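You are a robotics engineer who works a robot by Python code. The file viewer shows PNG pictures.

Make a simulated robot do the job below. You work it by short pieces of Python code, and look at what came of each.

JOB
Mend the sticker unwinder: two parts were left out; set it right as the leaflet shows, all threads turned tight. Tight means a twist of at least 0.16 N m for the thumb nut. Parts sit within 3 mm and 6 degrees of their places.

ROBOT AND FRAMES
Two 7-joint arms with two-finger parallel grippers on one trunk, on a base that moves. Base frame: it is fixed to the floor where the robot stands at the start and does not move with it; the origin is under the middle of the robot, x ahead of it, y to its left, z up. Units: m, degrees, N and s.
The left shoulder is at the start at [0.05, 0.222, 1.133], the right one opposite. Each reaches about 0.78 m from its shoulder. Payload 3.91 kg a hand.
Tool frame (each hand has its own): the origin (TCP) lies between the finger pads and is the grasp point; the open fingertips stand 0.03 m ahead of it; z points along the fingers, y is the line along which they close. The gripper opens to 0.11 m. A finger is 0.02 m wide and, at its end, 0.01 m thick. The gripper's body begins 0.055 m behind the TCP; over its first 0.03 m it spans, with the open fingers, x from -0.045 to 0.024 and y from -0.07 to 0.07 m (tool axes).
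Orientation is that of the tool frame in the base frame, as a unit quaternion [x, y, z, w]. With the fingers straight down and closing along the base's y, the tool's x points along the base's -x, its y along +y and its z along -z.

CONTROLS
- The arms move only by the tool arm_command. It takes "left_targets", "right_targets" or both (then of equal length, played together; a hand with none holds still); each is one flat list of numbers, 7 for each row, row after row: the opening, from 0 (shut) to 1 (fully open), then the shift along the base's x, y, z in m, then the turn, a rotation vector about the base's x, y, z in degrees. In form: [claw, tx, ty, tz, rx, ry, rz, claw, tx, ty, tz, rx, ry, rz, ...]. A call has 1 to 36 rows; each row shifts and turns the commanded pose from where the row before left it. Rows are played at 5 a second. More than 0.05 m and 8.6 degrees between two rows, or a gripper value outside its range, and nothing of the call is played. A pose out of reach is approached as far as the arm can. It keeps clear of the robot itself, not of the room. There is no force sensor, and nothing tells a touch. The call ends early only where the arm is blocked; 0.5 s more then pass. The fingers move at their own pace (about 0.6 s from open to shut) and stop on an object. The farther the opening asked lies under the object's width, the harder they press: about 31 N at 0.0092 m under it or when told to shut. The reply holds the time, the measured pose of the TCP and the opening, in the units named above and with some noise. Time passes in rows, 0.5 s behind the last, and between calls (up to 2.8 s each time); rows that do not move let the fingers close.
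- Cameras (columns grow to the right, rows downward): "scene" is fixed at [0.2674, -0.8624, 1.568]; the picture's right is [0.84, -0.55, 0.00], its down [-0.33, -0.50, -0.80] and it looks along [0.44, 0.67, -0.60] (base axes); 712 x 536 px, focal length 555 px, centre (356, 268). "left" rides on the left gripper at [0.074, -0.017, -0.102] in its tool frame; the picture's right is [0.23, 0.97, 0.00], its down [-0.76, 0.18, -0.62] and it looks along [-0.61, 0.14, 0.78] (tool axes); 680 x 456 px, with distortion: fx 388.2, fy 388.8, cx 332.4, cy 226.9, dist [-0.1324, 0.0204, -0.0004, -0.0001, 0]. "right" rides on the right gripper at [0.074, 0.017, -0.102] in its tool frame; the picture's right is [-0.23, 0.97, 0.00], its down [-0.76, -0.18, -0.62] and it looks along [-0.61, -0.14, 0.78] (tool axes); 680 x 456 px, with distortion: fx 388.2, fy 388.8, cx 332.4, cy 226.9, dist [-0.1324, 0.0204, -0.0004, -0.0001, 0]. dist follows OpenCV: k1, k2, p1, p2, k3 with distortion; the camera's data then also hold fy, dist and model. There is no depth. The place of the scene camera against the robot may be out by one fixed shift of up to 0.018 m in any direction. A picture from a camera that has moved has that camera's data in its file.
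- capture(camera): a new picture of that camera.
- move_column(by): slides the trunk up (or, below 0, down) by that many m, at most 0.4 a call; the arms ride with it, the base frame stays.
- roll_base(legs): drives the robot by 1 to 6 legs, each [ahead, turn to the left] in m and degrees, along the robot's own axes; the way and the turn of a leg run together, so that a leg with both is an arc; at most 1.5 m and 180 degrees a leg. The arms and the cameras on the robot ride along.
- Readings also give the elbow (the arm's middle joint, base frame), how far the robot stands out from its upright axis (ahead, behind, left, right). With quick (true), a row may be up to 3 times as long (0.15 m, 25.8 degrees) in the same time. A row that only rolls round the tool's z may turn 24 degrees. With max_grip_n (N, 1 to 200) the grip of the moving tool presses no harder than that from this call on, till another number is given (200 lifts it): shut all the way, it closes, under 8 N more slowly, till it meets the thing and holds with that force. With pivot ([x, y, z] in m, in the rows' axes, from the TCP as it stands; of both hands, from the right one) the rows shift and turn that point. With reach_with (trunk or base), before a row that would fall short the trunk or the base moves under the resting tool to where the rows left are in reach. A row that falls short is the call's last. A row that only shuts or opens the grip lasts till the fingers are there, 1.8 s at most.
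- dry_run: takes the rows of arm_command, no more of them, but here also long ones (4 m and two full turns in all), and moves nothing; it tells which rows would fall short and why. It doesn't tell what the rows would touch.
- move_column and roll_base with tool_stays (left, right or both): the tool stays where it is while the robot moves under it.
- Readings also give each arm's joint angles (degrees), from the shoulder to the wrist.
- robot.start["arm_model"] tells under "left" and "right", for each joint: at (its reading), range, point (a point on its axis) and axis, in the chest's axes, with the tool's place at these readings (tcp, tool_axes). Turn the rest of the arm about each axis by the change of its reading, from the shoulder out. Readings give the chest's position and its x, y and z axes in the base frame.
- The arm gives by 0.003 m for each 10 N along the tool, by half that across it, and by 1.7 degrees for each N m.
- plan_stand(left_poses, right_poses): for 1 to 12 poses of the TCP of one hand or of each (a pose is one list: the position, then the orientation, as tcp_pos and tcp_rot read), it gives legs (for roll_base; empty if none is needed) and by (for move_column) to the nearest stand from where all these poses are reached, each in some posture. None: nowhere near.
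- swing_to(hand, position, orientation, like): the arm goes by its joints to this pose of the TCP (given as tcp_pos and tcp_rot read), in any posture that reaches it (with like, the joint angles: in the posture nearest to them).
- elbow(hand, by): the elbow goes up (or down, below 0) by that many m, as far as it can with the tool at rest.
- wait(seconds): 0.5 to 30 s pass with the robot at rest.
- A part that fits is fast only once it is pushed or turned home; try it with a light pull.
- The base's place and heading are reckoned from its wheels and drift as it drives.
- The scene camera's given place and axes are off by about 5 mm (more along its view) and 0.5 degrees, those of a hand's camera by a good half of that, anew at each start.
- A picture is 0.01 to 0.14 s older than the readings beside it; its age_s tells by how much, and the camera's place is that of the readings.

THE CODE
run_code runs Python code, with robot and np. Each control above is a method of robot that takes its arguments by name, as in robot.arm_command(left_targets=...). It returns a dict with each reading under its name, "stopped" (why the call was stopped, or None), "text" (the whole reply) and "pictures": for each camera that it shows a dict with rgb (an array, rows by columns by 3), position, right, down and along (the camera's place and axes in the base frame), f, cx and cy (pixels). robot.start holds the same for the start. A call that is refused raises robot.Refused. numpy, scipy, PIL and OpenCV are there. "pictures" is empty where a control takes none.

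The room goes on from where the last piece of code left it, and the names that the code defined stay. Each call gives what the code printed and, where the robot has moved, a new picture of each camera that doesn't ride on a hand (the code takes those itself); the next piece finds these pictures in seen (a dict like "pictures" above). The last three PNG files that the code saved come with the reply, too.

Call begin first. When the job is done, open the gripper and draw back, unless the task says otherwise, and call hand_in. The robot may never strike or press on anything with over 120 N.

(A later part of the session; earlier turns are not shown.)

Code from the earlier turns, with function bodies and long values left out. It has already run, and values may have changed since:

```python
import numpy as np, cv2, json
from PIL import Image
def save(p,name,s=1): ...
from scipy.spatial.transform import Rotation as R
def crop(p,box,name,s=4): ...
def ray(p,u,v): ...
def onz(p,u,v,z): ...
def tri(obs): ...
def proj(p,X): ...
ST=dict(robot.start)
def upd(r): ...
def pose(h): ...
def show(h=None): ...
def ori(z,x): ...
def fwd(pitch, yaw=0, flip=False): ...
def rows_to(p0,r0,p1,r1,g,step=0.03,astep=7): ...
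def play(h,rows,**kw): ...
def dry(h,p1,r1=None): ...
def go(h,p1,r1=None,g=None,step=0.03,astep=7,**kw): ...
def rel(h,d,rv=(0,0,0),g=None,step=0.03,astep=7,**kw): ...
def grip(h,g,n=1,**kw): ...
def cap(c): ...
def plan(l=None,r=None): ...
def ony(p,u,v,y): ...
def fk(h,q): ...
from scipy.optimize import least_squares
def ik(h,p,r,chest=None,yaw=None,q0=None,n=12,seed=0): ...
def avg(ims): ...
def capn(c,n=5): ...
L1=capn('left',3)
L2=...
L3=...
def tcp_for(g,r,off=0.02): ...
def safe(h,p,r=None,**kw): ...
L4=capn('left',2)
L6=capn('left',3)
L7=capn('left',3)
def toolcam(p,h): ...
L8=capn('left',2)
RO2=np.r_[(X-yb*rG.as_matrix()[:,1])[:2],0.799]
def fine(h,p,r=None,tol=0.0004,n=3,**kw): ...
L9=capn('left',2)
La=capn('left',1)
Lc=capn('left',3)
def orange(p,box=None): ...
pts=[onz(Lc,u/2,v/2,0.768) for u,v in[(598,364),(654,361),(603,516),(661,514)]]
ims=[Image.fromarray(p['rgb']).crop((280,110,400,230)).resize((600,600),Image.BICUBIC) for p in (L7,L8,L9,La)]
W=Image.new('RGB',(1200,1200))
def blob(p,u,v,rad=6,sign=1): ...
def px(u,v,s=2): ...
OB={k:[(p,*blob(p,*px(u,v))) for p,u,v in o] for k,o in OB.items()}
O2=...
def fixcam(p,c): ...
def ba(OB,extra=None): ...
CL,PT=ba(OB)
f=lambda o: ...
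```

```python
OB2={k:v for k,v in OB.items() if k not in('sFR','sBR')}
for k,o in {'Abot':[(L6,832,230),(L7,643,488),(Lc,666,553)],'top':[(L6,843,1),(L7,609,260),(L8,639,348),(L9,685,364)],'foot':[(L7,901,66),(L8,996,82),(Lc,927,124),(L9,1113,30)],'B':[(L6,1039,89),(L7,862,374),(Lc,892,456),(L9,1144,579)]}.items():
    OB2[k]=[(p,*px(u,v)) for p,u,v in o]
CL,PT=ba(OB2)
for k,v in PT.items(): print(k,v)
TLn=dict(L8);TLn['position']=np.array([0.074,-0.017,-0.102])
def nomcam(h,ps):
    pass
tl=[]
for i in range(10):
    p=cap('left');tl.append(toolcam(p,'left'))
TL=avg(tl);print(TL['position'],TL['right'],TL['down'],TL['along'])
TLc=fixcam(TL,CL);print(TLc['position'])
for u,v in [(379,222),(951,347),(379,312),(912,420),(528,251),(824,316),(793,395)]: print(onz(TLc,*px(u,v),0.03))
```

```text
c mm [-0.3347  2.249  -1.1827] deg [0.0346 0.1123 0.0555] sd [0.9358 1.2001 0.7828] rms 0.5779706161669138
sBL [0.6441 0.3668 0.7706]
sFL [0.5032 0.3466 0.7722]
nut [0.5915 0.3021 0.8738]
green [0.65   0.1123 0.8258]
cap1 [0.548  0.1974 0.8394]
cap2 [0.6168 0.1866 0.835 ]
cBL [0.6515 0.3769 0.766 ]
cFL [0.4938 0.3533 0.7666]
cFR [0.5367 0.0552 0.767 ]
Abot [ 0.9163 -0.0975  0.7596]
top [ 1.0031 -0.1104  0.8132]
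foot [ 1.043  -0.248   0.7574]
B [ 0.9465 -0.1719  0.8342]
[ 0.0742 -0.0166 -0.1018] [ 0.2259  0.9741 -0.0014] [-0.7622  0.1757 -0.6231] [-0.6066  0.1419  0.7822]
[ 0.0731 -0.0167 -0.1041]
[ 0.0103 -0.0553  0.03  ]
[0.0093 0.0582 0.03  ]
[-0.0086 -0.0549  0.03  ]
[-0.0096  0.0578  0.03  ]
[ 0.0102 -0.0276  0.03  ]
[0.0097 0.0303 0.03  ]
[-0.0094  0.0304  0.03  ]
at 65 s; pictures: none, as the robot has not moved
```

```python
CL=CL+np.r_[np.array([TL['right'],TL['down'],TL['along']])@np.array([0,-0.0013,0]),0,0,0]
def capL(n=4): return fixcam(capn('left',n),CL)
def lying(p,z=0.771,near=None):
    m=orange(p);n,lab,st,ce=cv2.connectedComponentsWithStats(m)
    i=1+np.argmax(st[1:,4]) if near is None else 1+np.argmin([np.linalg.norm(ce[j]-proj(p,near)[0])+(1e3 if st[j,4]<150 else 0) for j in range(1,n)])
    c=max(cv2.findContours((lab==i).astype(np.uint8),cv2.RETR_EXTERNAL,cv2.CHAIN_APPROX_NONE)[0],key=len)[:,0]
    P=np.array([onz(p,u,v,z)[:2] for u,v in c],np.float32)
    (cx,cy),(w,h),a=cv2.minAreaRect(P*1000)
    if w<h: w,h,a=h,w,a+90
    a=(a+90)%180-90
    return np.array([cx/1000,cy/1000,z]),a,w,h
Ld=capL();C2,A2,w_,h_=lying(Ld);print(C2,A2,w_,h_)
for ch,yw in [([0.369,-0.097,1.137],0),([0.369,-0.097,1.03],0),([0.395,-0.097,1.03],0),([0.395,-0.097,1.06],0)]:
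    for pit in (78,85,90):
        r=fwd(pit,A2);print(ch,pit,ik('left',tcp_for(C2,r,0.022),r,ch,yw,q0=ST['left_joint angles'],n=1)[:1])
```

```text
[ 0.9665 -0.097   0.771 ] -16.174118041992188 58.18910598754883 20.68758773803711
[0.369, -0.097, 1.137] 78 [(0.7772943871712247, array([  74.,   -4.,  -93.,   36., -104.,   65.,   27.]), array([0.702, 0.084, 1.053]))]
[0.369, -0.097, 1.137] 85 []
[0.369, -0.097, 1.137] 90 []
[0.369, -0.097, 1.03] 78 [(0.7113241386130681, array([ 86.,   2., -95.,  49., -96.,  74.,  33.]), array([0.716, 0.113, 1.009]))]
[0.369, -0.097, 1.03] 85 [(0.8087994564946333, array([ 86.,  -7., -93.,  31., -92.,  80.,  22.]), array([0.711, 0.07 , 1.007]))]
[0.369, -0.097, 1.03] 90 []
[0.395, -0.097, 1.03] 78 [(0.6579435868830056, array([ 87.,   6., -96.,  61., -97.,  74.,  40.]), array([0.743, 0.137, 1.014]))]
[0.395, -0.097, 1.03] 85 [(0.7245464418235318, array([ 87.,   0., -96.,  48., -91.,  79.,  32.]), array([0.742, 0.107, 1.014]))]
[0.395, -0.097, 1.03] 90 [(0.7904718967561094, array([ 87.,  -5., -95.,  36., -88.,  84.,  25.]), array([0.739, 0.078, 1.011]))]
[0.395, -0.097, 1.06] 78 [(0.6653356970786639, array([  83.,    5.,  -96.,   59., -100.,   72.,   40.]), array([0.741, 0.134, 1.024]))]
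[0.395, -0.097, 1.06] 85 [(0.7337349229881637, array([ 83.,  -0., -95.,  46., -94.,  77.,  31.]), array([0.74 , 0.103, 1.024]))]
[0.395, -0.097, 1.06] 90 [(0.8040965701701852, array([ 83.,  -6., -94.,  34., -91.,  82.,  24.]), array([0.736, 0.072, 1.023]))]
at 65 s; pictures: none, as the robot has not moved
```

```python
r=upd(robot.move_column(by=-0.10,tool_stays='both'));print(r['text'])
R8=capn('right',2);save(R8,'a.png',1.5)
```

```text
clock: 67.5
left_tcp_pos: [0.9968, -0.1035, 0.9273]
left_tcp_rot: [0.937, -0.25, 0.236, 0.063]
left_width: 0.1096
left_joint angles: [93.9, 7.3, -84.7, 56.1, -99.4, 70.2, 20.1]
left_elbow: [0.7145, 0.1419, 1.0603]
right_tcp_pos: [0.7111, -0.3178, 1.1699]
right_tcp_rot: [0.933, 0.251, 0.25, -0.066]
right_width: 0.1102
right_joint angles: [121.2, 58.1, -60.5, 110.7, -66.2, 107.6, 34.2]
right_elbow: [0.5615, -0.5619, 1.1353]
trunk travel left (down, up): [-0.279, 0.203]
robot x, y, heading: [0.3691, -0.101, 0.2]
stands out: [0.679, 0.293, 0.306, 0.537]
chest position: [0.3699, -0.0968, 1.0382]
chest axes: [[1.0, 0.0009, 0.0], [-0.0009, 1.0, 0.0], [0.0, 0.0, 1.0]]
at 68 s; pictures: scene, a.png
```

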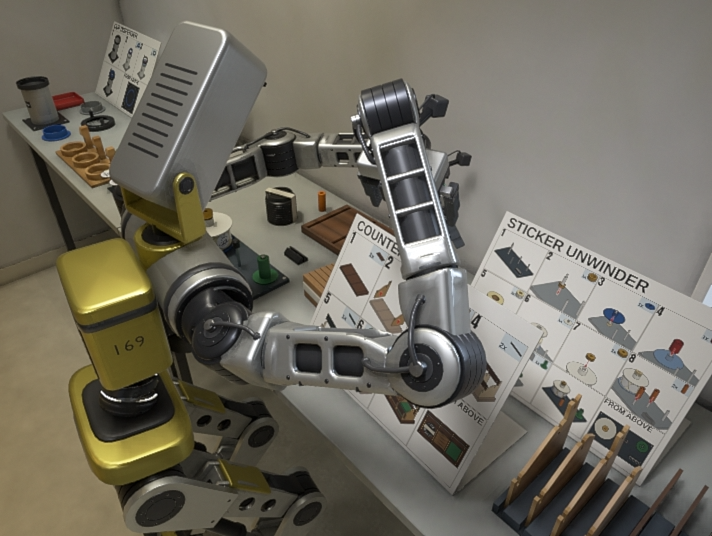

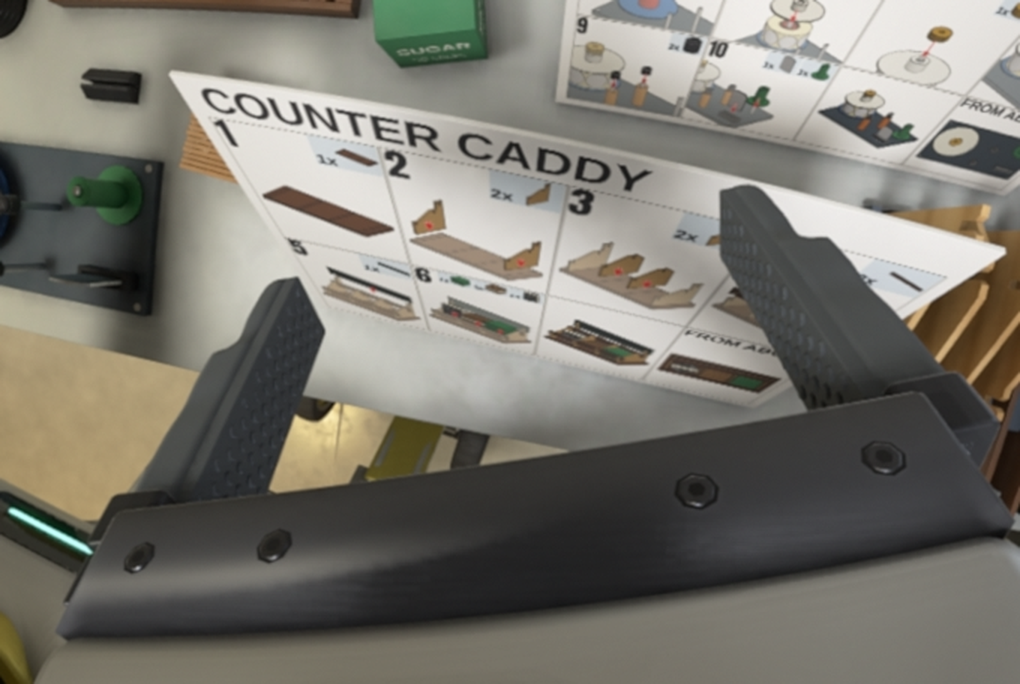

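```python
rG2=fwd(85,A2)
safe('left',tcp_for(C2,rG2,0.021)+[-0.004,0.002,0.12],rG2,g=0.42)
safe('left',tcp_for(C2,rG2,0.021)+[-0.002,0.001,0.055],rG2);show('left')
Le=capL();save(Le,'a.png',2);print(lying(Le,near=C2))
dry('left',tcp_for(C2,rG2,0.021))
```

```text
left p [ 0.9644 -0.0965  0.8452] z [ 0.08  -0.018 -0.997] y [-0.283 -0.959 -0.006] w 0.0465 q [89.3, -5.9, -88.6, 33.7, -93.8, 86.0, 23.1] elb [0.7135, 0.0715, 1.0354]
(array([ 0.9641, -0.0966,  0.771 ]), -16.0765380859375, 62.315608978271484, 21.59440040588379)
every row is in reach
at 70 s; pictures: scene, a.png
```

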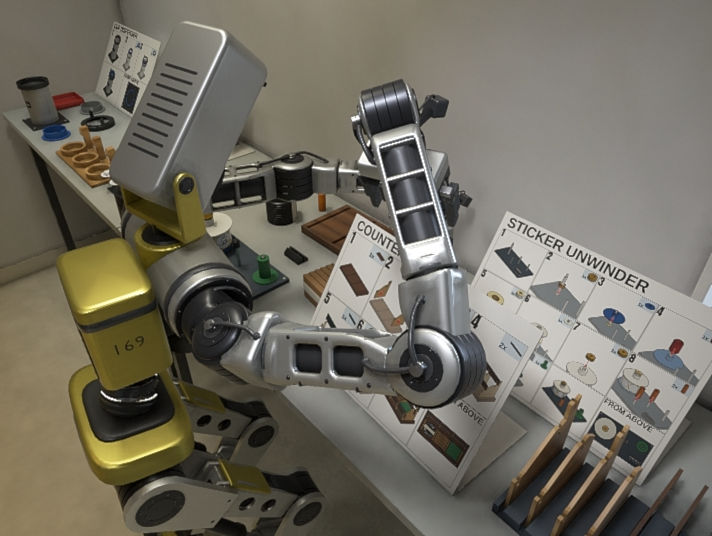

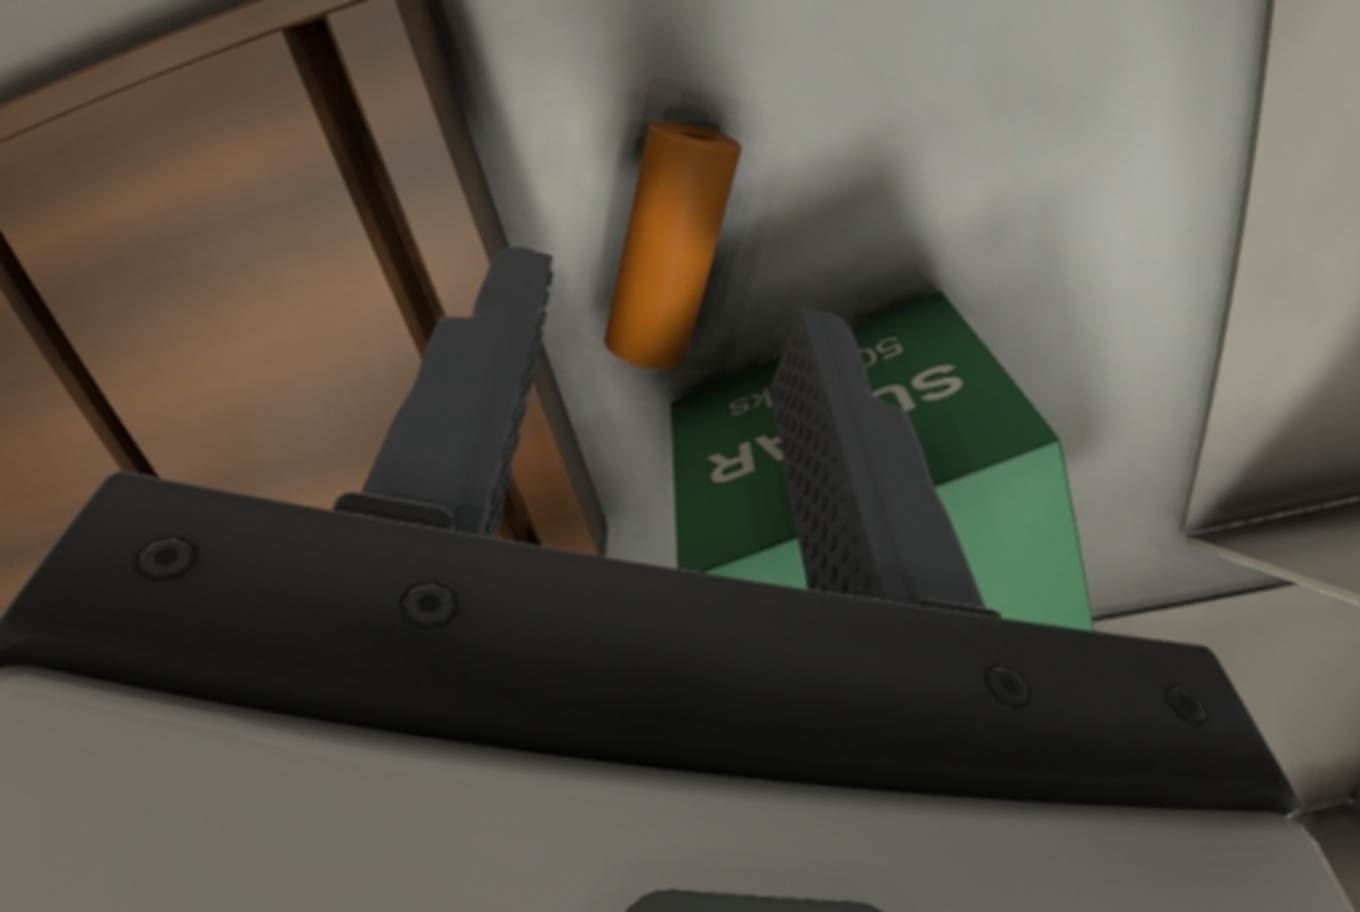

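```python
C2=np.array([0.966,-0.0972,0.771])
tg=tcp_for(C2,rG2,0.0215)
grip('left',0.33,1,max_grip_n=200)
fine('left',tg+[0,0,0.02],rG2,step=0.012,tol=0.001)
fine('left',tg+[0,0,0.005],rG2,step=0.008,tol=0.001,n=2)
fine('left',tg,rG2,step=0.003,n=1)
Lf=capL();save(Lf,'a.png',1.5);print(lying(Lf,near=C2));show('left')
grip('left',0.0,1);show('left')
rel('left',[0,0,0.005],step=0.002);show('left')
Lg=capL(1);save(Lg,'b.png',1.5)
```

```text
err mm [ 2.2  0.7 -0.7] deg [0.37 0.08 0.07]
err mm [ 1.9 -0.2 -0.3] deg [-0.16  0.39 -0.07]
err mm [-0.5  0.9  0.3] deg [-0.01 -0.09  0.42]
(array([ 0.9635, -0.0966,  0.771 ]), -15.978775024414062, 65.29643249511719, 22.61922836303711)
left p [ 0.9637 -0.0958  0.7927] z [ 0.085 -0.024 -0.996] y [-0.272 -0.962 -0.   ] w 0.0369 q [84.1, -6.1, -90.4, 33.0, -95.5, 80.5, 23.7] elb [0.7122, 0.0725, 1.0071]
left p [ 0.9636 -0.0958  0.7927] z [ 0.085 -0.024 -0.996] y [-0.272 -0.962 -0.   ] w 0.0207 q [84.1, -6.1, -90.4, 33.0, -95.5, 80.5, 23.7] elb [0.7122, 0.0725, 1.0071]
left p [ 0.9637 -0.0966  0.7974] z [ 0.087 -0.024 -0.996] y [-0.272 -0.962 -0.   ] w 0.0207 q [84.6, -5.9, -90.2, 33.5, -95.3, 81.0, 23.9] elb [0.713, 0.0747, 1.011]
at 77 s; pictures: scene, a.png, b.png
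```

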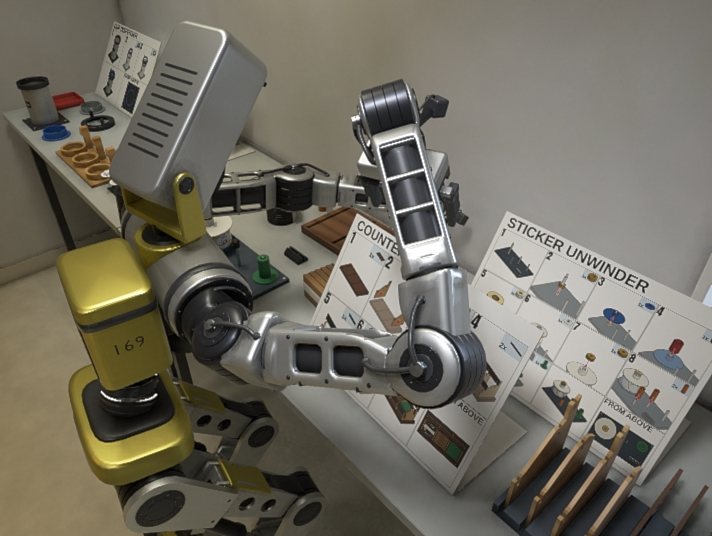

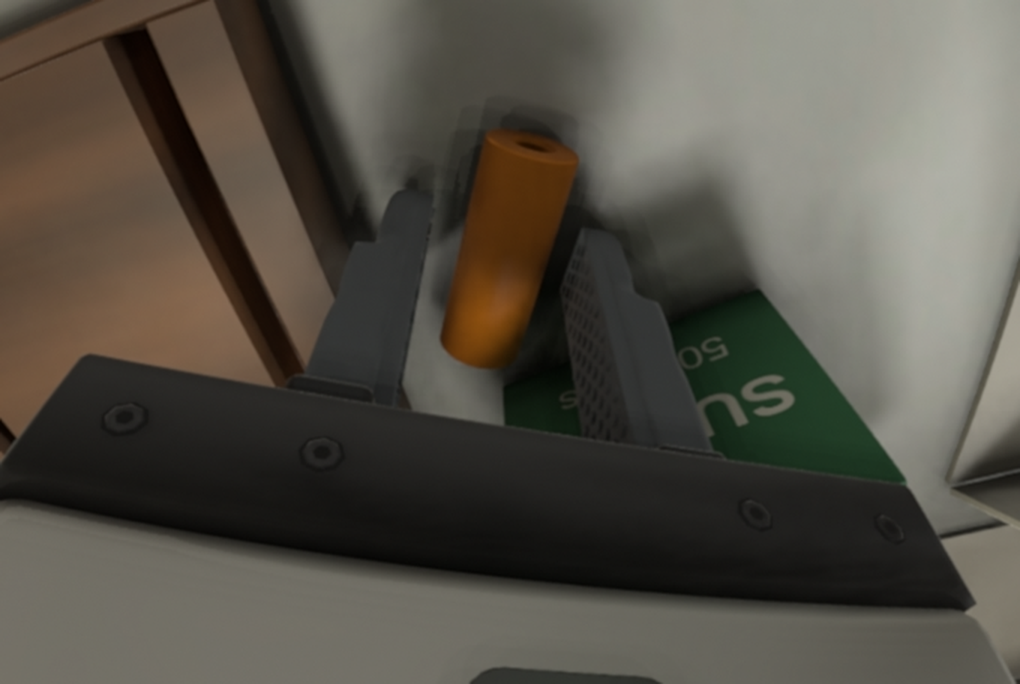

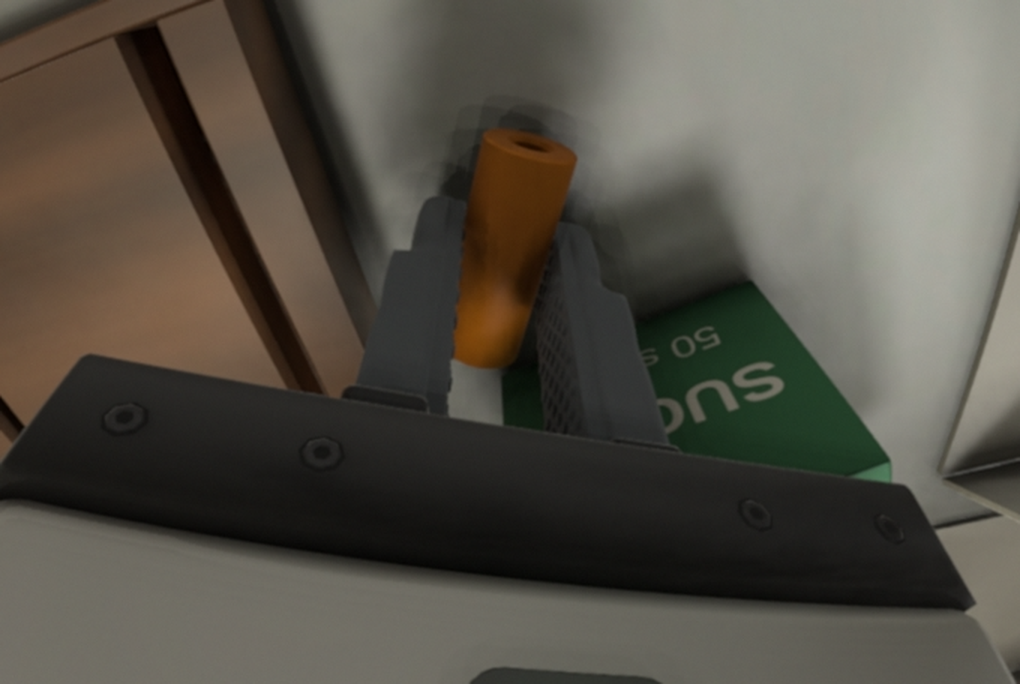

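```python
upd(robot.wait(seconds=3));print(ST['left_width'])
Lh=capL(1)
def cen(p): 
    m=orange(p);n,lab,st,ce=cv2.connectedComponentsWithStats(m);i=1+np.argmax(st[1:,4]);return ce[i],st[i]
print(cen(Lg),cen(Lh))
rel('left',[0,0,0.015],step=0.005);print(ST['left_width'],cen(capL(1)))
if ST['left_width']>0.018:
    rel('left',[-0.005,0.003,0.09],step=0.02);show('left')
Li=capL(1);print(cen(Li));save(Li,'a.png',1.5)
```

```text
0.0207
(array([337.9463, 160.7453]), array([ 303,   87,   80,  158, 7975], dtype=int32)) (array([337.9274, 160.7748]), array([ 303,   87,   80,  158, 8000], dtype=int32))
0.0207 (array([337.972 , 161.1725]), array([ 303,   88,   80,  158, 7971], dtype=int32))
left p [ 0.9587 -0.0957  0.9033] z [ 0.085 -0.024 -0.996] y [-0.274 -0.962 -0.   ] w 0.0207 q [95.0, -4.2, -86.7, 37.0, -91.6, 91.1, 25.4] elb [0.7163, 0.0832, 1.0615]
(array([338.0165, 160.9494]), array([ 303,   88,   80,  156, 7952], dtype=int32))
at 82 s; pictures: scene, a.png
```

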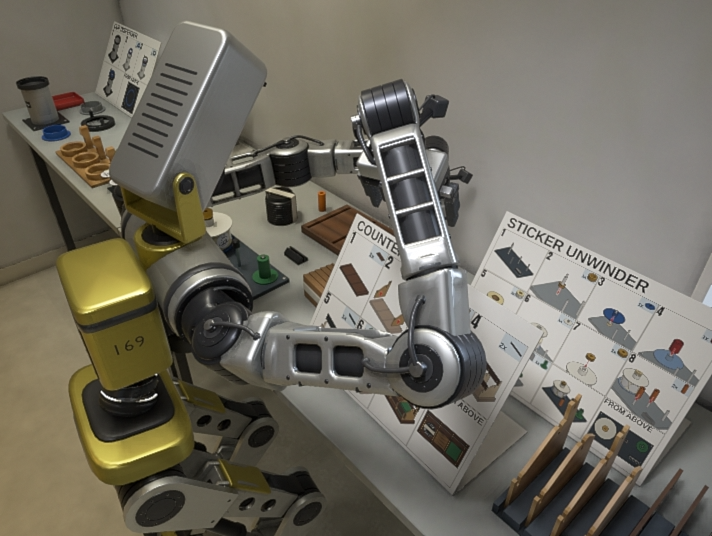

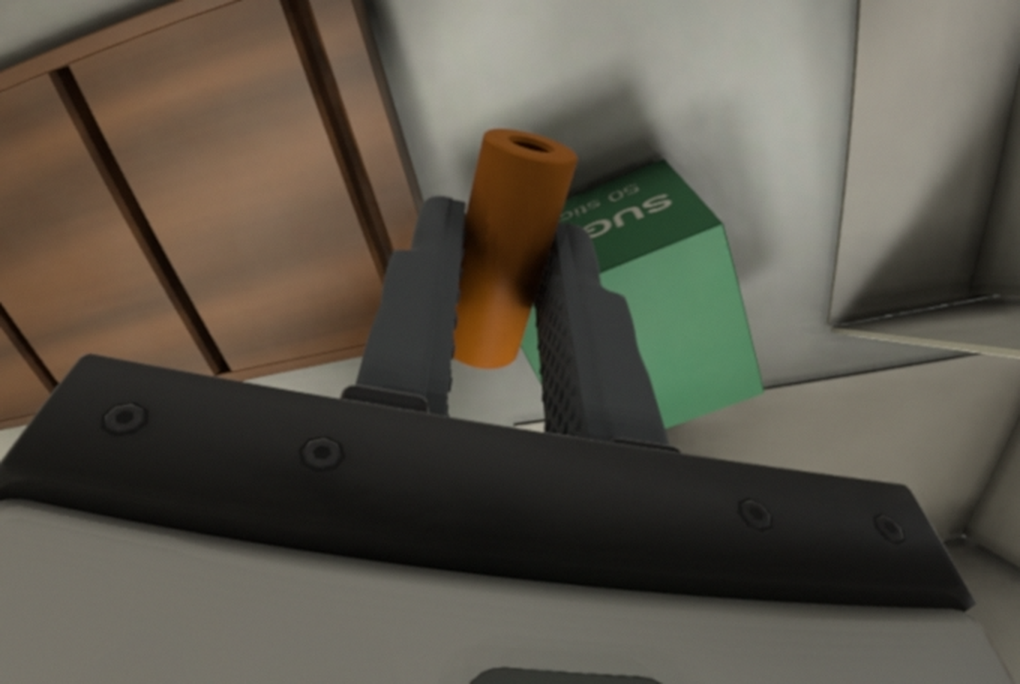

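```python
safe('left',[0.88,0.08,0.97],fwd(85,-5),step=0.025);show('left')
rS=fwd(85,20)
safe('left',[0.76,0.36,0.97],fwd(85,15),step=0.025);show('left')
safe('left',[0.68,0.49,0.90],rS,step=0.025);show('left')
Lj=capL(1);print(cen(Lj));save(Lj,'a.png',1.5)
```

```text
left p [0.8798 0.0795 0.9696] z [ 0.086 -0.002 -0.996] y [-0.086 -0.996 -0.006] w 0.0207 q [100.4, 35.3, -82.5, 84.0, -86.5, 100.9, 44.3] elb [0.6699, 0.281, 1.0882]
left p [0.7615 0.3603 0.9712] z [ 0.088  0.018 -0.996] y [ 0.258 -0.966  0.006] w 0.0207 q [99.1, 81.0, -77.0, 96.9, -88.3, 107.1, 30.9] elb [0.4841, 0.4155, 1.0525]
left p [0.6793 0.4918 0.8975] z [ 0.083  0.037 -0.996] y [ 0.343 -0.939 -0.006] w 0.0207 q [90.8, 100.0, -80.7, 91.4, -91.3, 95.1, 11.2] elb [0.3876, 0.4221, 1.0367]
(array([338.5267, 160.4995]), array([ 303,   87,   80,  157, 8038], dtype=int32))
at 90 s; pictures: scene, a.png
```

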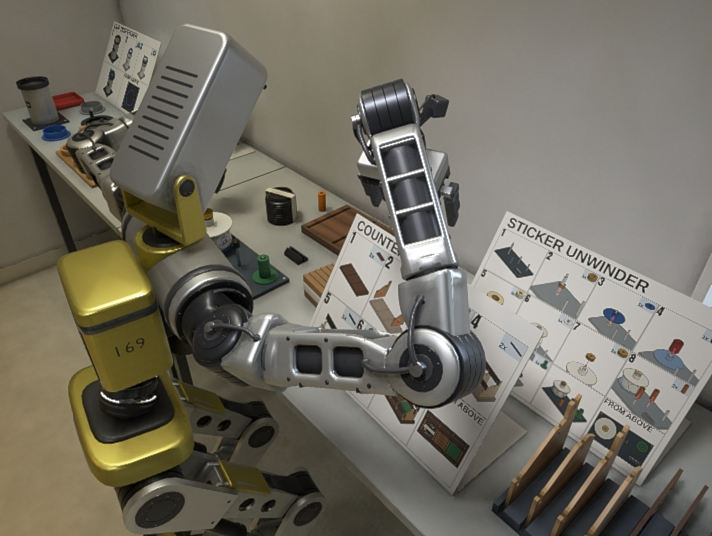

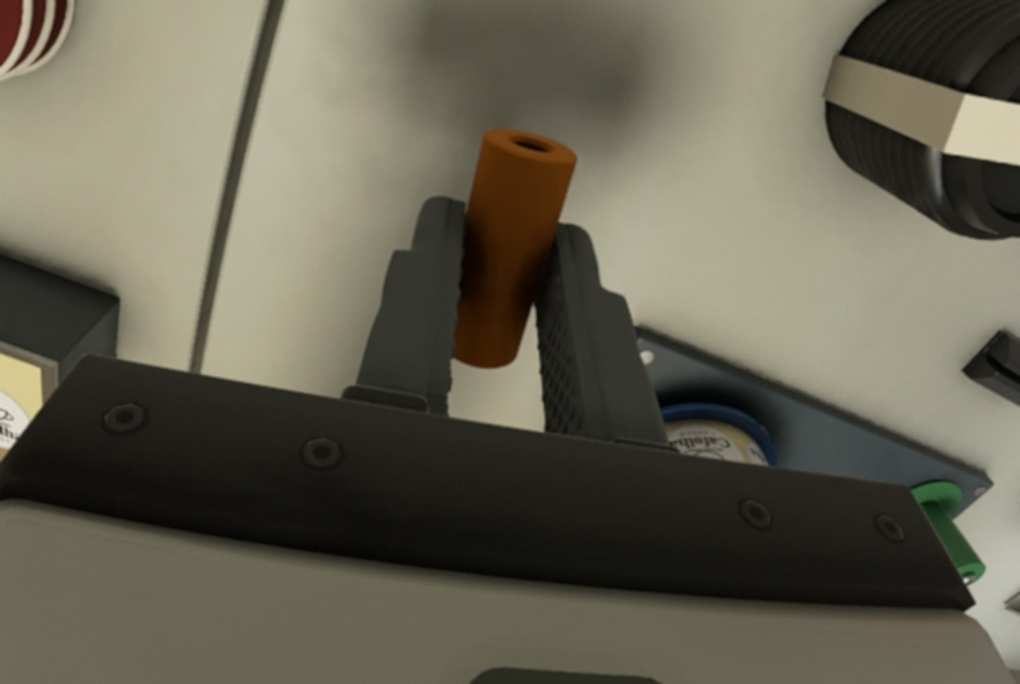

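```python
rS=fwd(85,15)
safe('left',[0.62,0.50,0.86],rS,step=0.02)
fine('left',[0.62,0.50,0.80],rS,step=0.012,tol=0.001,n=2)
go('left',[0.62,0.50,0.7925],rS,step=0.003);show('left')
Lk=capL(1);print(cen(Lk))
play('left',[[g,0,0,0,0,0,0] for g in (0.22,0.22,0.26,0.26)]);show('left')
upd(robot.wait(seconds=1))
Lk2=capL(1);print(cen(Lk2))
grip('left',0.4)
rel('left',[0,0,0.06],step=0.015);upd(robot.wait(seconds=1.5))
Ll=capL();save(Ll,'a.png',1.5);print(lying(Ll))
```

```text
err mm [-1.5  0.1 -0.4] deg [ 0.34 -0.51 -0.03]
left p [0.6214 0.4991 0.7929] z [ 0.082  0.021 -0.996] y [ 0.26  -0.966  0.001] w 0.0207 q [87.5, 110.6, -97.8, 97.3, -90.5, 74.9, 1.7] elb [0.3311, 0.4113, 1.0337]
(array([338.1255, 160.1939]), array([ 303,   86,   81,  159, 8305], dtype=int32))
left p [0.6215 0.4991 0.7929] z [ 0.076  0.022 -0.997] y [ 0.26  -0.966 -0.002] w 0.0288 q [87.4, 110.3, -97.6, 97.0, -90.4, 75.4, 1.7] elb [0.3349, 0.4112, 1.0337]
(array([336.8684, 162.6574]), array([ 295,   87,   89,  158, 8830], dtype=int32))
(array([0.6221, 0.5012, 0.771 ]), 14.684183120727539, 61.90555953979492, 21.599699020385742)
at 100 s; pictures: scene, a.png
```

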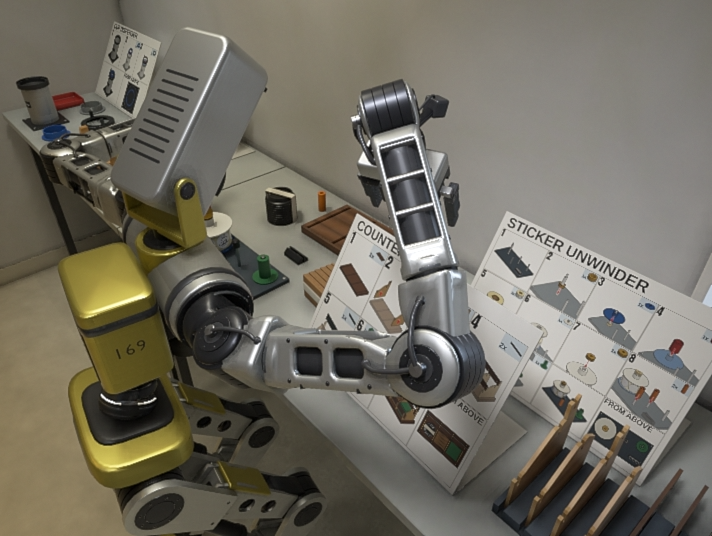

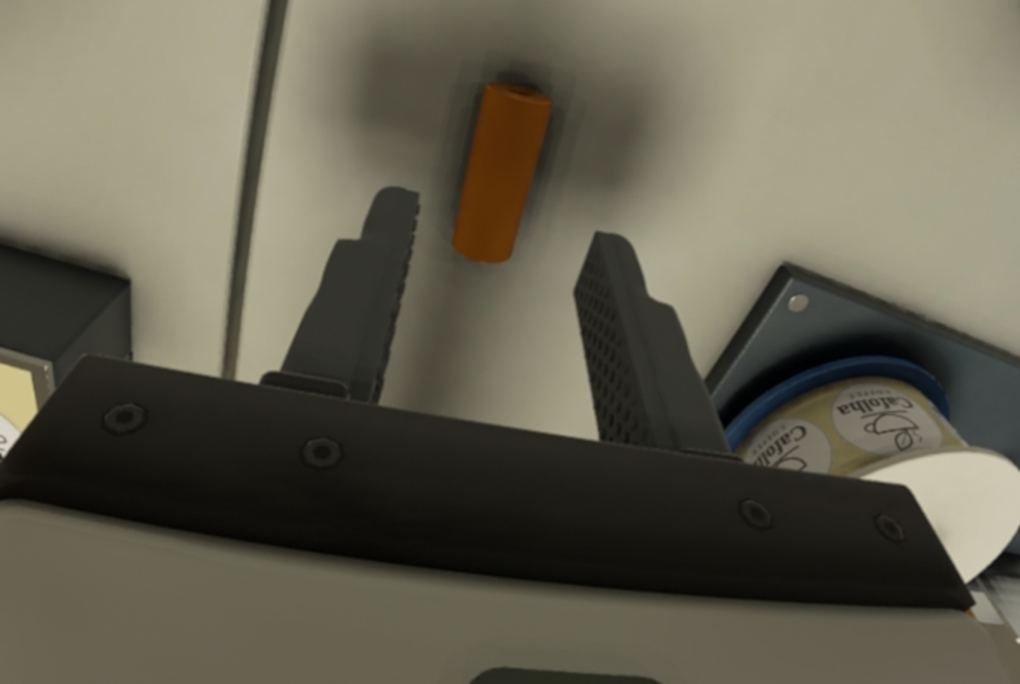

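```python
safe('left',[0.66,0.47,0.97],fwd(85,15))
rV=fwd(90,20)
safe('left',[0.86,0.36,0.96],fwd(80,20));La1=capL()
safe('left',[0.925,0.328,0.88],rV,g=0.5);show('left');La2=capL()
save(La1,'a.png',2);save(La2,'b.png',2)
print(proj(La1,[0.925,0.328,0.815])*2,proj(La2,[0.925,0.328,0.815])*2)
```

```text
left p [0.9241 0.3273 0.8814] z [ 0.013  0.004 -1.   ] y [ 0.347 -0.938  0.   ] w 0.055 q [87.1, 47.3, -75.5, 53.0, -99.4, 97.8, 24.9] elb [0.6341, 0.332, 1.0302]
[[838.8944 113.588 ]] [[671.0669 244.5712]]
at 105 s; pictures: scene, a.png, b.png
```

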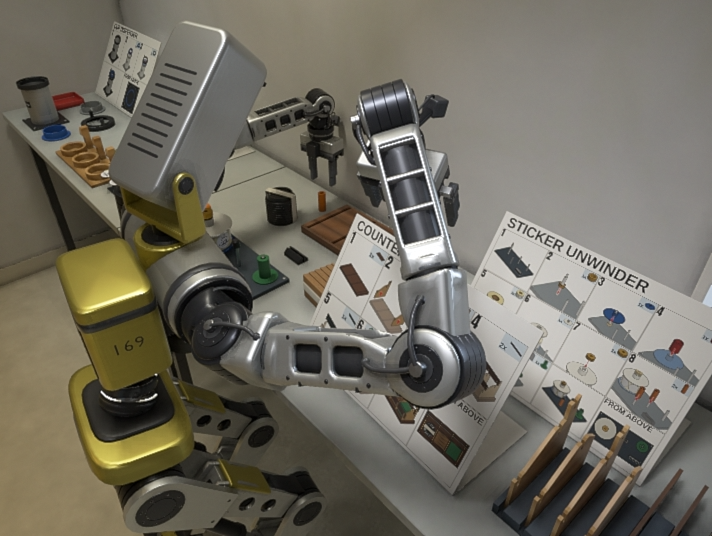

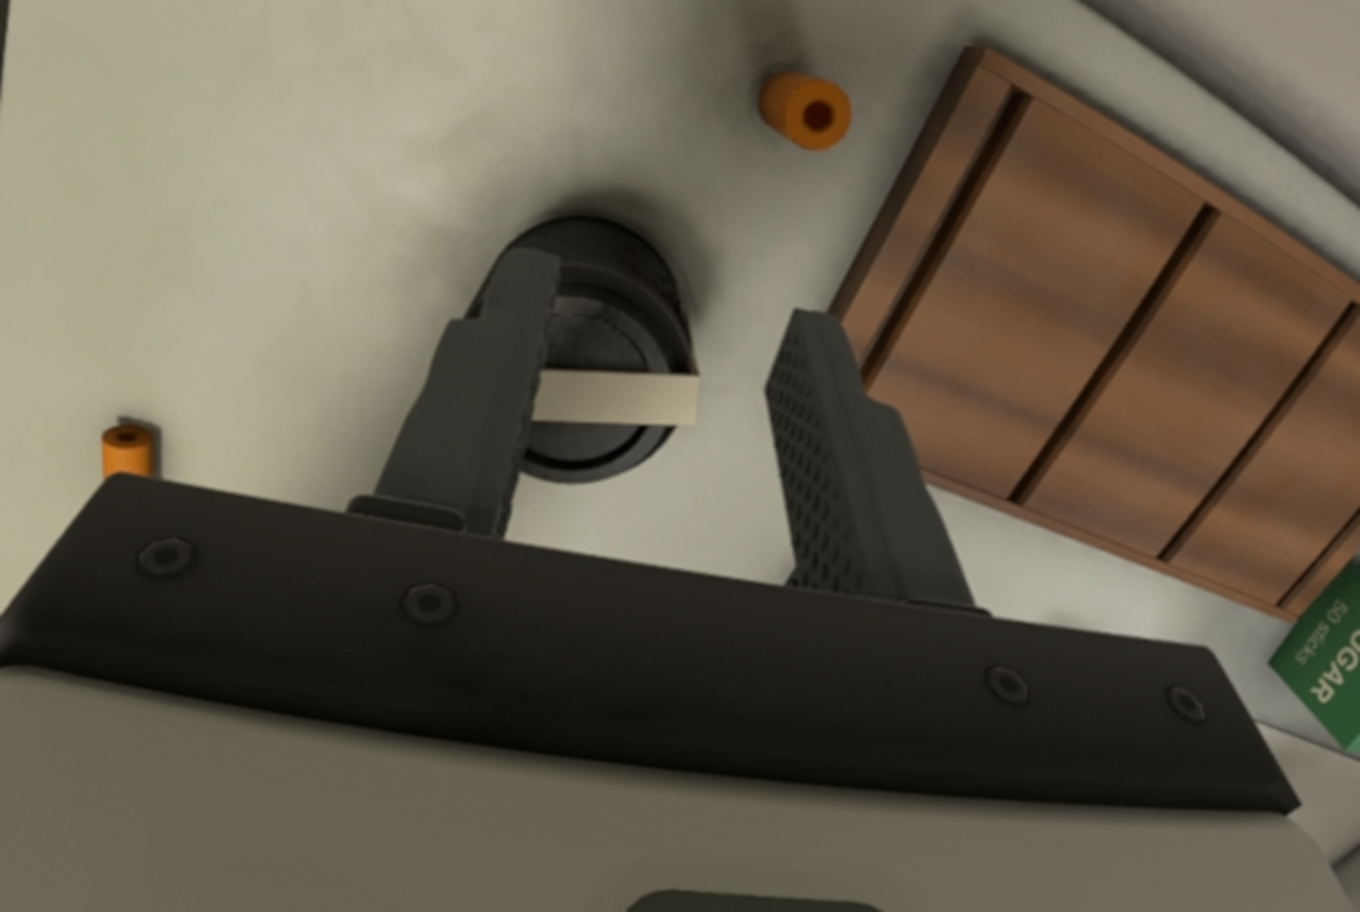

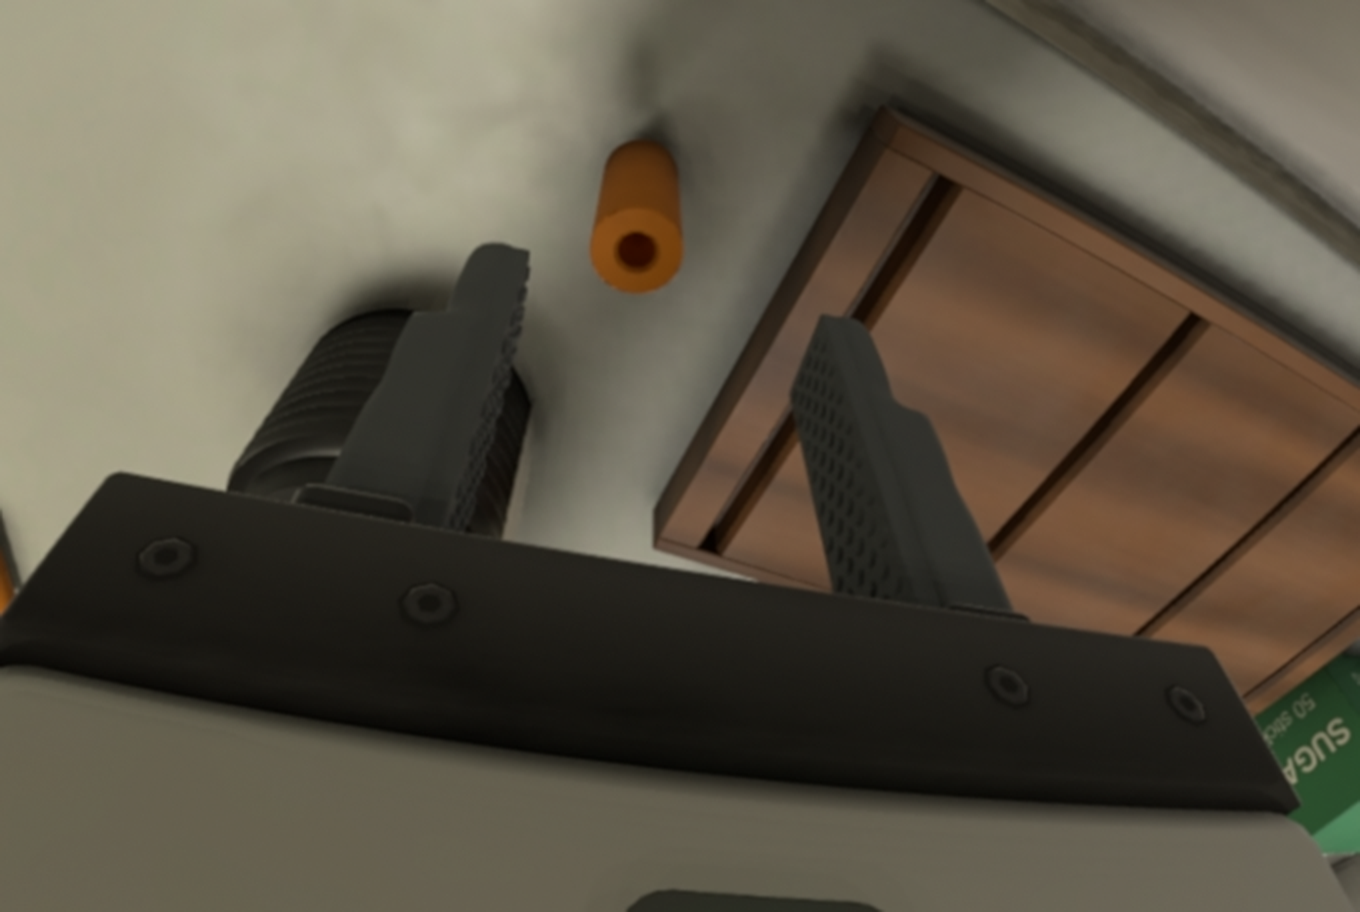

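```python
X,e=tri([(La1,*px(818,116)),(La2,*px(636,250))]);print(X,e)
RO1=np.r_[X[:2],0.800];rV=fwd(80,15)
fine('left',tcp_for(RO1,rV,0.012)+[0,0,0.05],rV,tol=0.001,n=2)
grip('left',0.42)
fine('left',tcp_for(RO1,rV,0.012)+[0,0,0.015],rV,step=0.012,tol=0.001,n=2)
La3=capL();save(La3,'a.png',2);print(proj(La3,X)*2);show('left')
```

```text
[0.9205 0.3346 0.8182] [0.0004, 0.0004]
err mm [-2.  -1.1  0.2] deg [0.05 0.06 0.11]
err mm [0.6 0.9 1.4] deg [-0.02  0.05 -0.35]
[[671.147  373.5961]]
left p [0.9191 0.335  0.8282] z [ 0.167  0.044 -0.985] y [ 0.253 -0.967  0.   ] w 0.046 q [78.7, 55.6, -75.4, 67.3, -102.2, 83.4, 25.6] elb [0.5993, 0.3567, 1.0071]
at 108 s; pictures: scene, a.png
```

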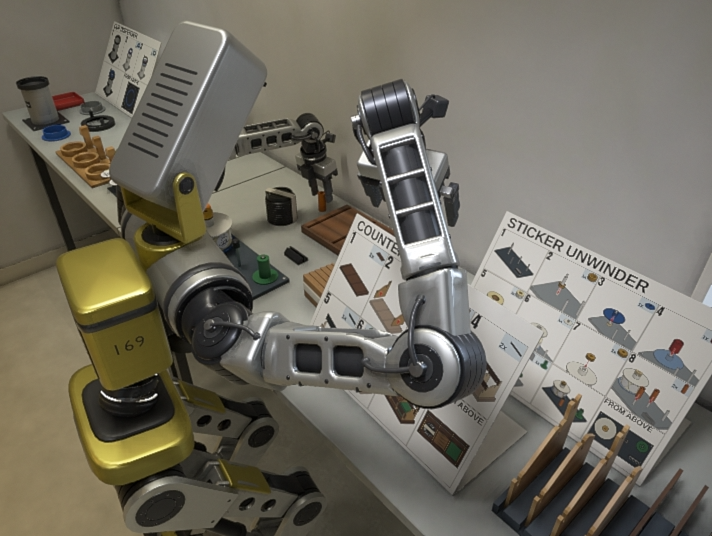

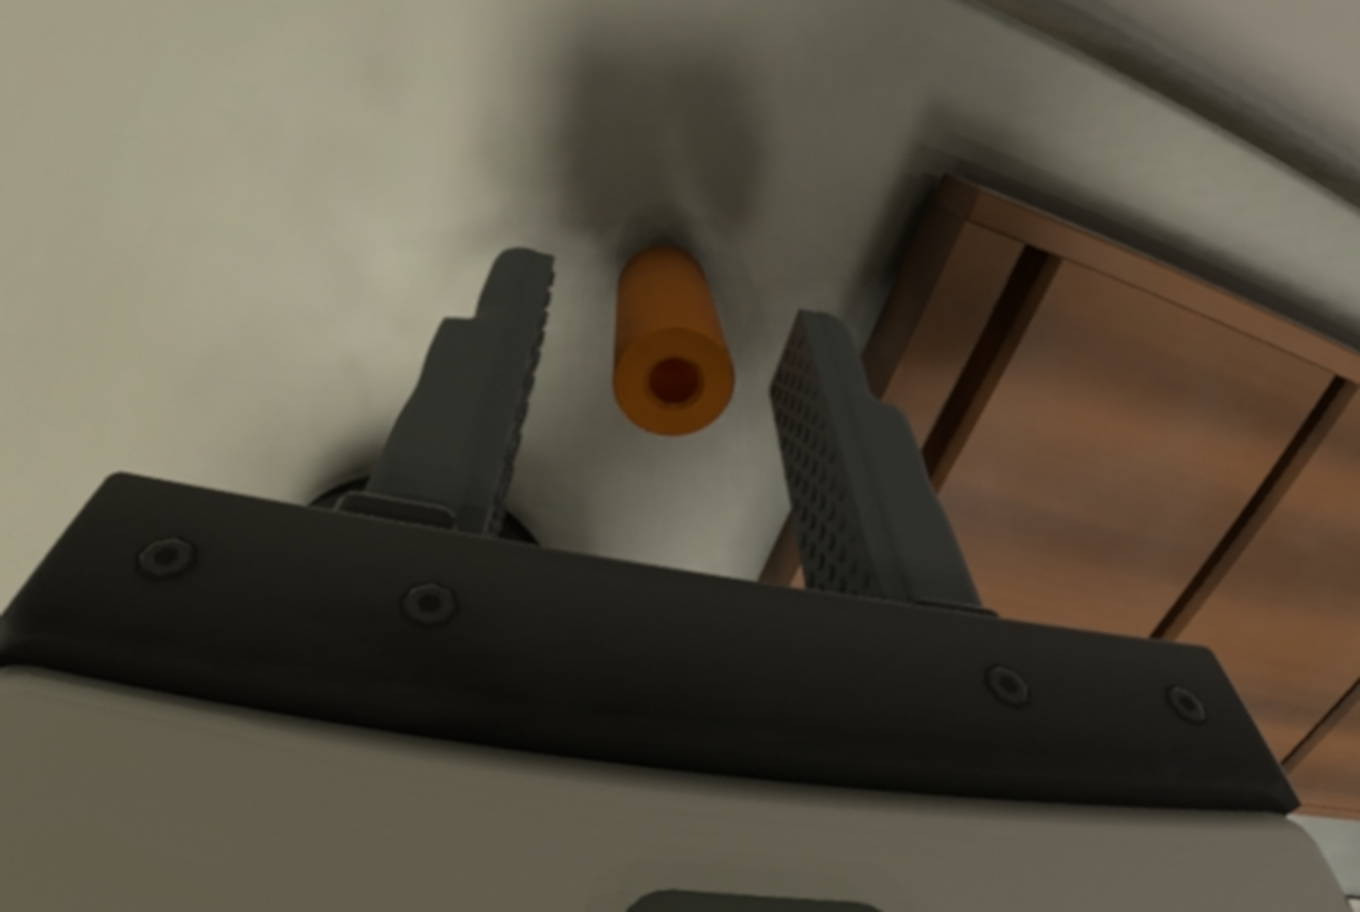

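```python
RO1=np.r_[onz(La3,*px(674,382),0.817)[:2],0.801];print(RO1)
fine('left',tcp_for(RO1,rV,0.012),rV,step=0.006,tol=0.001,n=2)
grip('left',0.27,2);grip('left',0.0,1);show('left');ZG1=pose('left')[0][2];RG1=pose('left')[1]
c0=cen(capL(1))
rel('left',[0,0,0.005],step=0.002);c1=cen(capL(1));print(c0,c1,ST['left_width'])
if ST['left_width']>0.019 and np.linalg.norm(c0[0]-c1[0])<3:
    rel('left',[0,0,0.02],step=0.007);rel('left',[-0.01,0,0.12],step=0.025);show('left')
La4=capL(1);save(La4,'a.png',1.5);print(cen(La4))
```

```text
[0.9189 0.3332 0.801 ]
err mm [-0.1 -0.5  0.7] deg [0.15 0.19 0.12]
left p [0.9168 0.3323 0.8134] z [ 0.164  0.048 -0.985] y [ 0.261 -0.965 -0.003] w 0.0205 q [77.0, 55.9, -75.7, 68.2, -102.6, 81.6, 26.8] elb [0.5986, 0.3599, 1.0009]
(array([336.2092, 178.6582]), array([ 305,  125,   68,  104, 4786], dtype=int32)) (array([335.9979, 178.5506]), array([ 305,  125,   67,  104, 4775], dtype=int32)) 0.0205
left p [0.9058 0.3347 0.9588] z [ 0.164  0.048 -0.985] y [ 0.261 -0.965 -0.003] w 0.0205 q [92.3, 55.3, -71.3, 67.8, -101.4, 100.6, 25.4] elb [0.6027, 0.3587, 1.0517]
(array([335.7803, 178.5738]), array([ 305,  126,   67,  103, 4643], dtype=int32))
at 114 s; pictures: scene, a.png
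```

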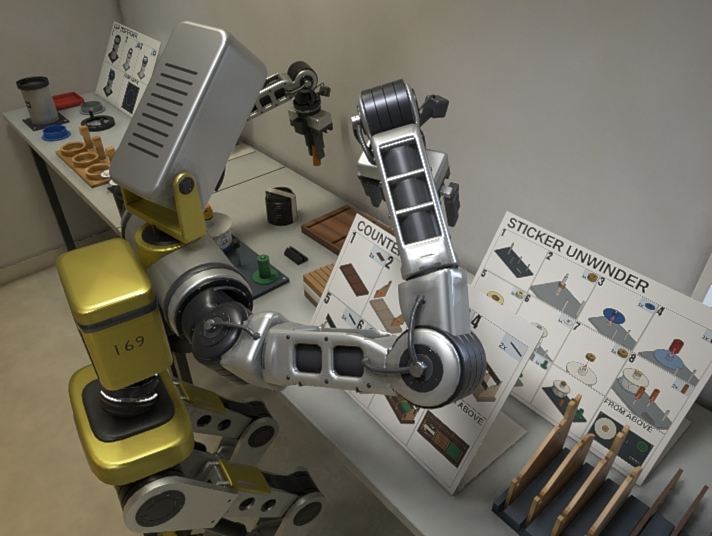

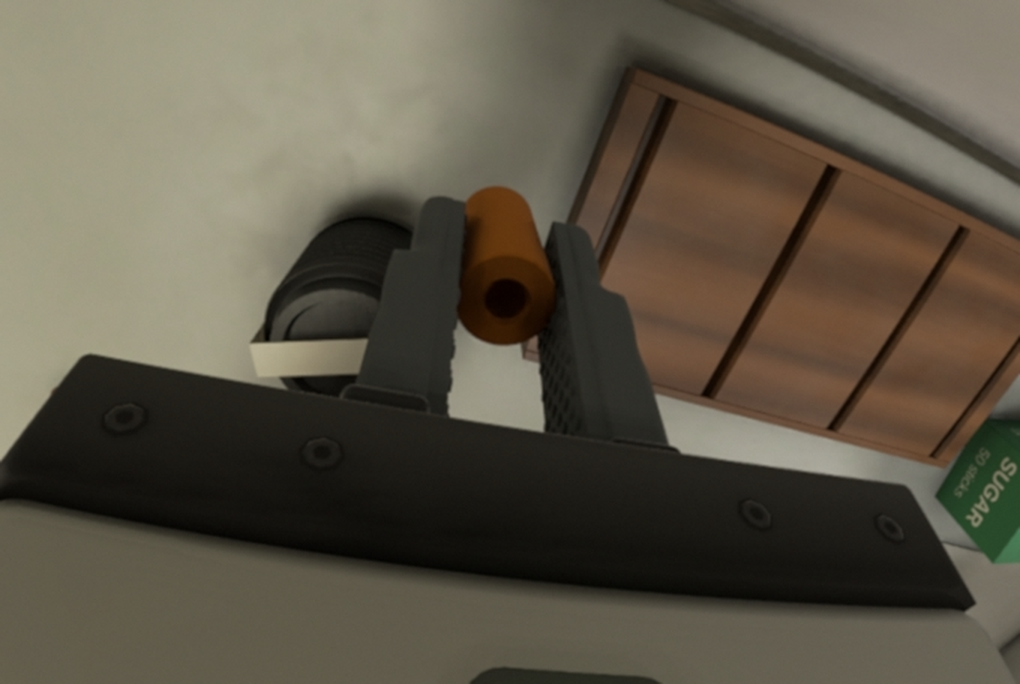

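```python
print('leg behind',onz(L3,272/2,108/2,0),'table behind',[onz(L3,u/2,v/2,0.76) for u,v in [(0,215),(100,260),(195,315)]])
r=upd(robot.move_column(by=0.10));show()
safe('left',[0.80,0.25,1.04],R.from_euler('z',-10,degrees=True)*RG1);show('left')
print(cen(capL(1)))
```

```text
leg behind [-1.0843 -0.8015  0.    ] table behind [array([-0.6198, -0.041 ,  0.76  ]), array([-0.5888, -0.1805,  0.76  ]), array([-0.6106, -0.387 ,  0.76  ])]
left p [0.9067 0.3338 1.0569] z [ 0.164  0.048 -0.985] y [ 0.263 -0.965 -0.003] w 0.0205 q [93.7, 55.6, -73.7, 67.8, -100.2, 99.8, 25.5] elb [0.6002, 0.3598, 1.1557]
right p [ 0.7103 -0.3171  1.269 ] z [ 0.433  0.25  -0.866] y [ 0.502 -0.865  0.   ] w 0.1102 q [121.1, 58.1, -60.3, 110.7, -66.3, 107.7, 34.2] elb [0.5598, -0.563, 1.2326]
left p [0.7965 0.2505 1.0418] z [ 0.175  0.018 -0.984] y [ 0.09  -0.996 -0.002] w 0.0205 q [88.4, 70.7, -70.3, 108.0, -91.9, 100.1, 41.4] elb [0.5365, 0.4004, 1.1407]
(array([335.891 , 178.6267]), array([ 306,  126,   66,  103, 4632], dtype=int32))
at 117 s; pictures: scene
```

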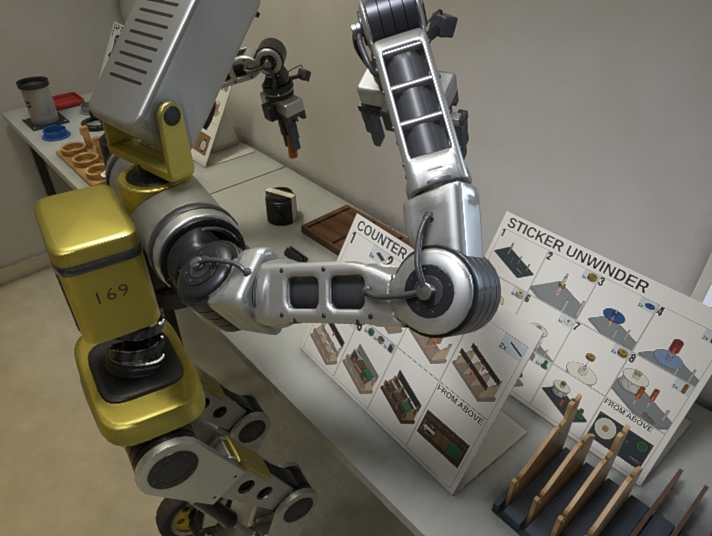

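```python
r=upd(robot.roll_base(legs=[[-0.35,0],[0,55],[0.235,0],[0,-52]]));print(r['text'])
M0=capL(2);save(M0,'a.png',2);print(cen(M0))
```

```text
clock: 125.5
left_tcp_pos: [0.5637, 0.4736, 1.0419]
left_tcp_rot: [0.993, 0.082, 0.087, -0.008]
left_width: 0.0205
left_joint angles: [88.3, 70.6, -70.2, 107.6, -91.8, 100.1, 41.1]
left_elbow: [0.2917, 0.5987, 1.1422]
right_tcp_pos: [0.5211, -0.099, 1.27]
right_tcp_rot: [0.923, 0.285, 0.248, -0.076]
right_width: 0.1102
right_joint angles: [121.0, 58.1, -60.3, 110.6, -66.3, 107.7, 34.1]
right_elbow: [0.3914, -0.3542, 1.2362]
trunk travel left (down, up): [-0.379, 0.104]
robot x, y, heading: [0.1625, 0.0913, 4.3]
stands out: [0.506, 0.293, 0.563, 0.536]
chest position: [0.1643, 0.0949, 1.1362]
chest axes: [[0.997, 0.0775, 0.0], [-0.0775, 0.997, -0.0002], [0.0, 0.0002, 1.0]]
(array([335.521 , 179.0987]), array([ 306,  126,   66,  104, 4630], dtype=int32))
at 125 s; pictures: scene, a.png
```

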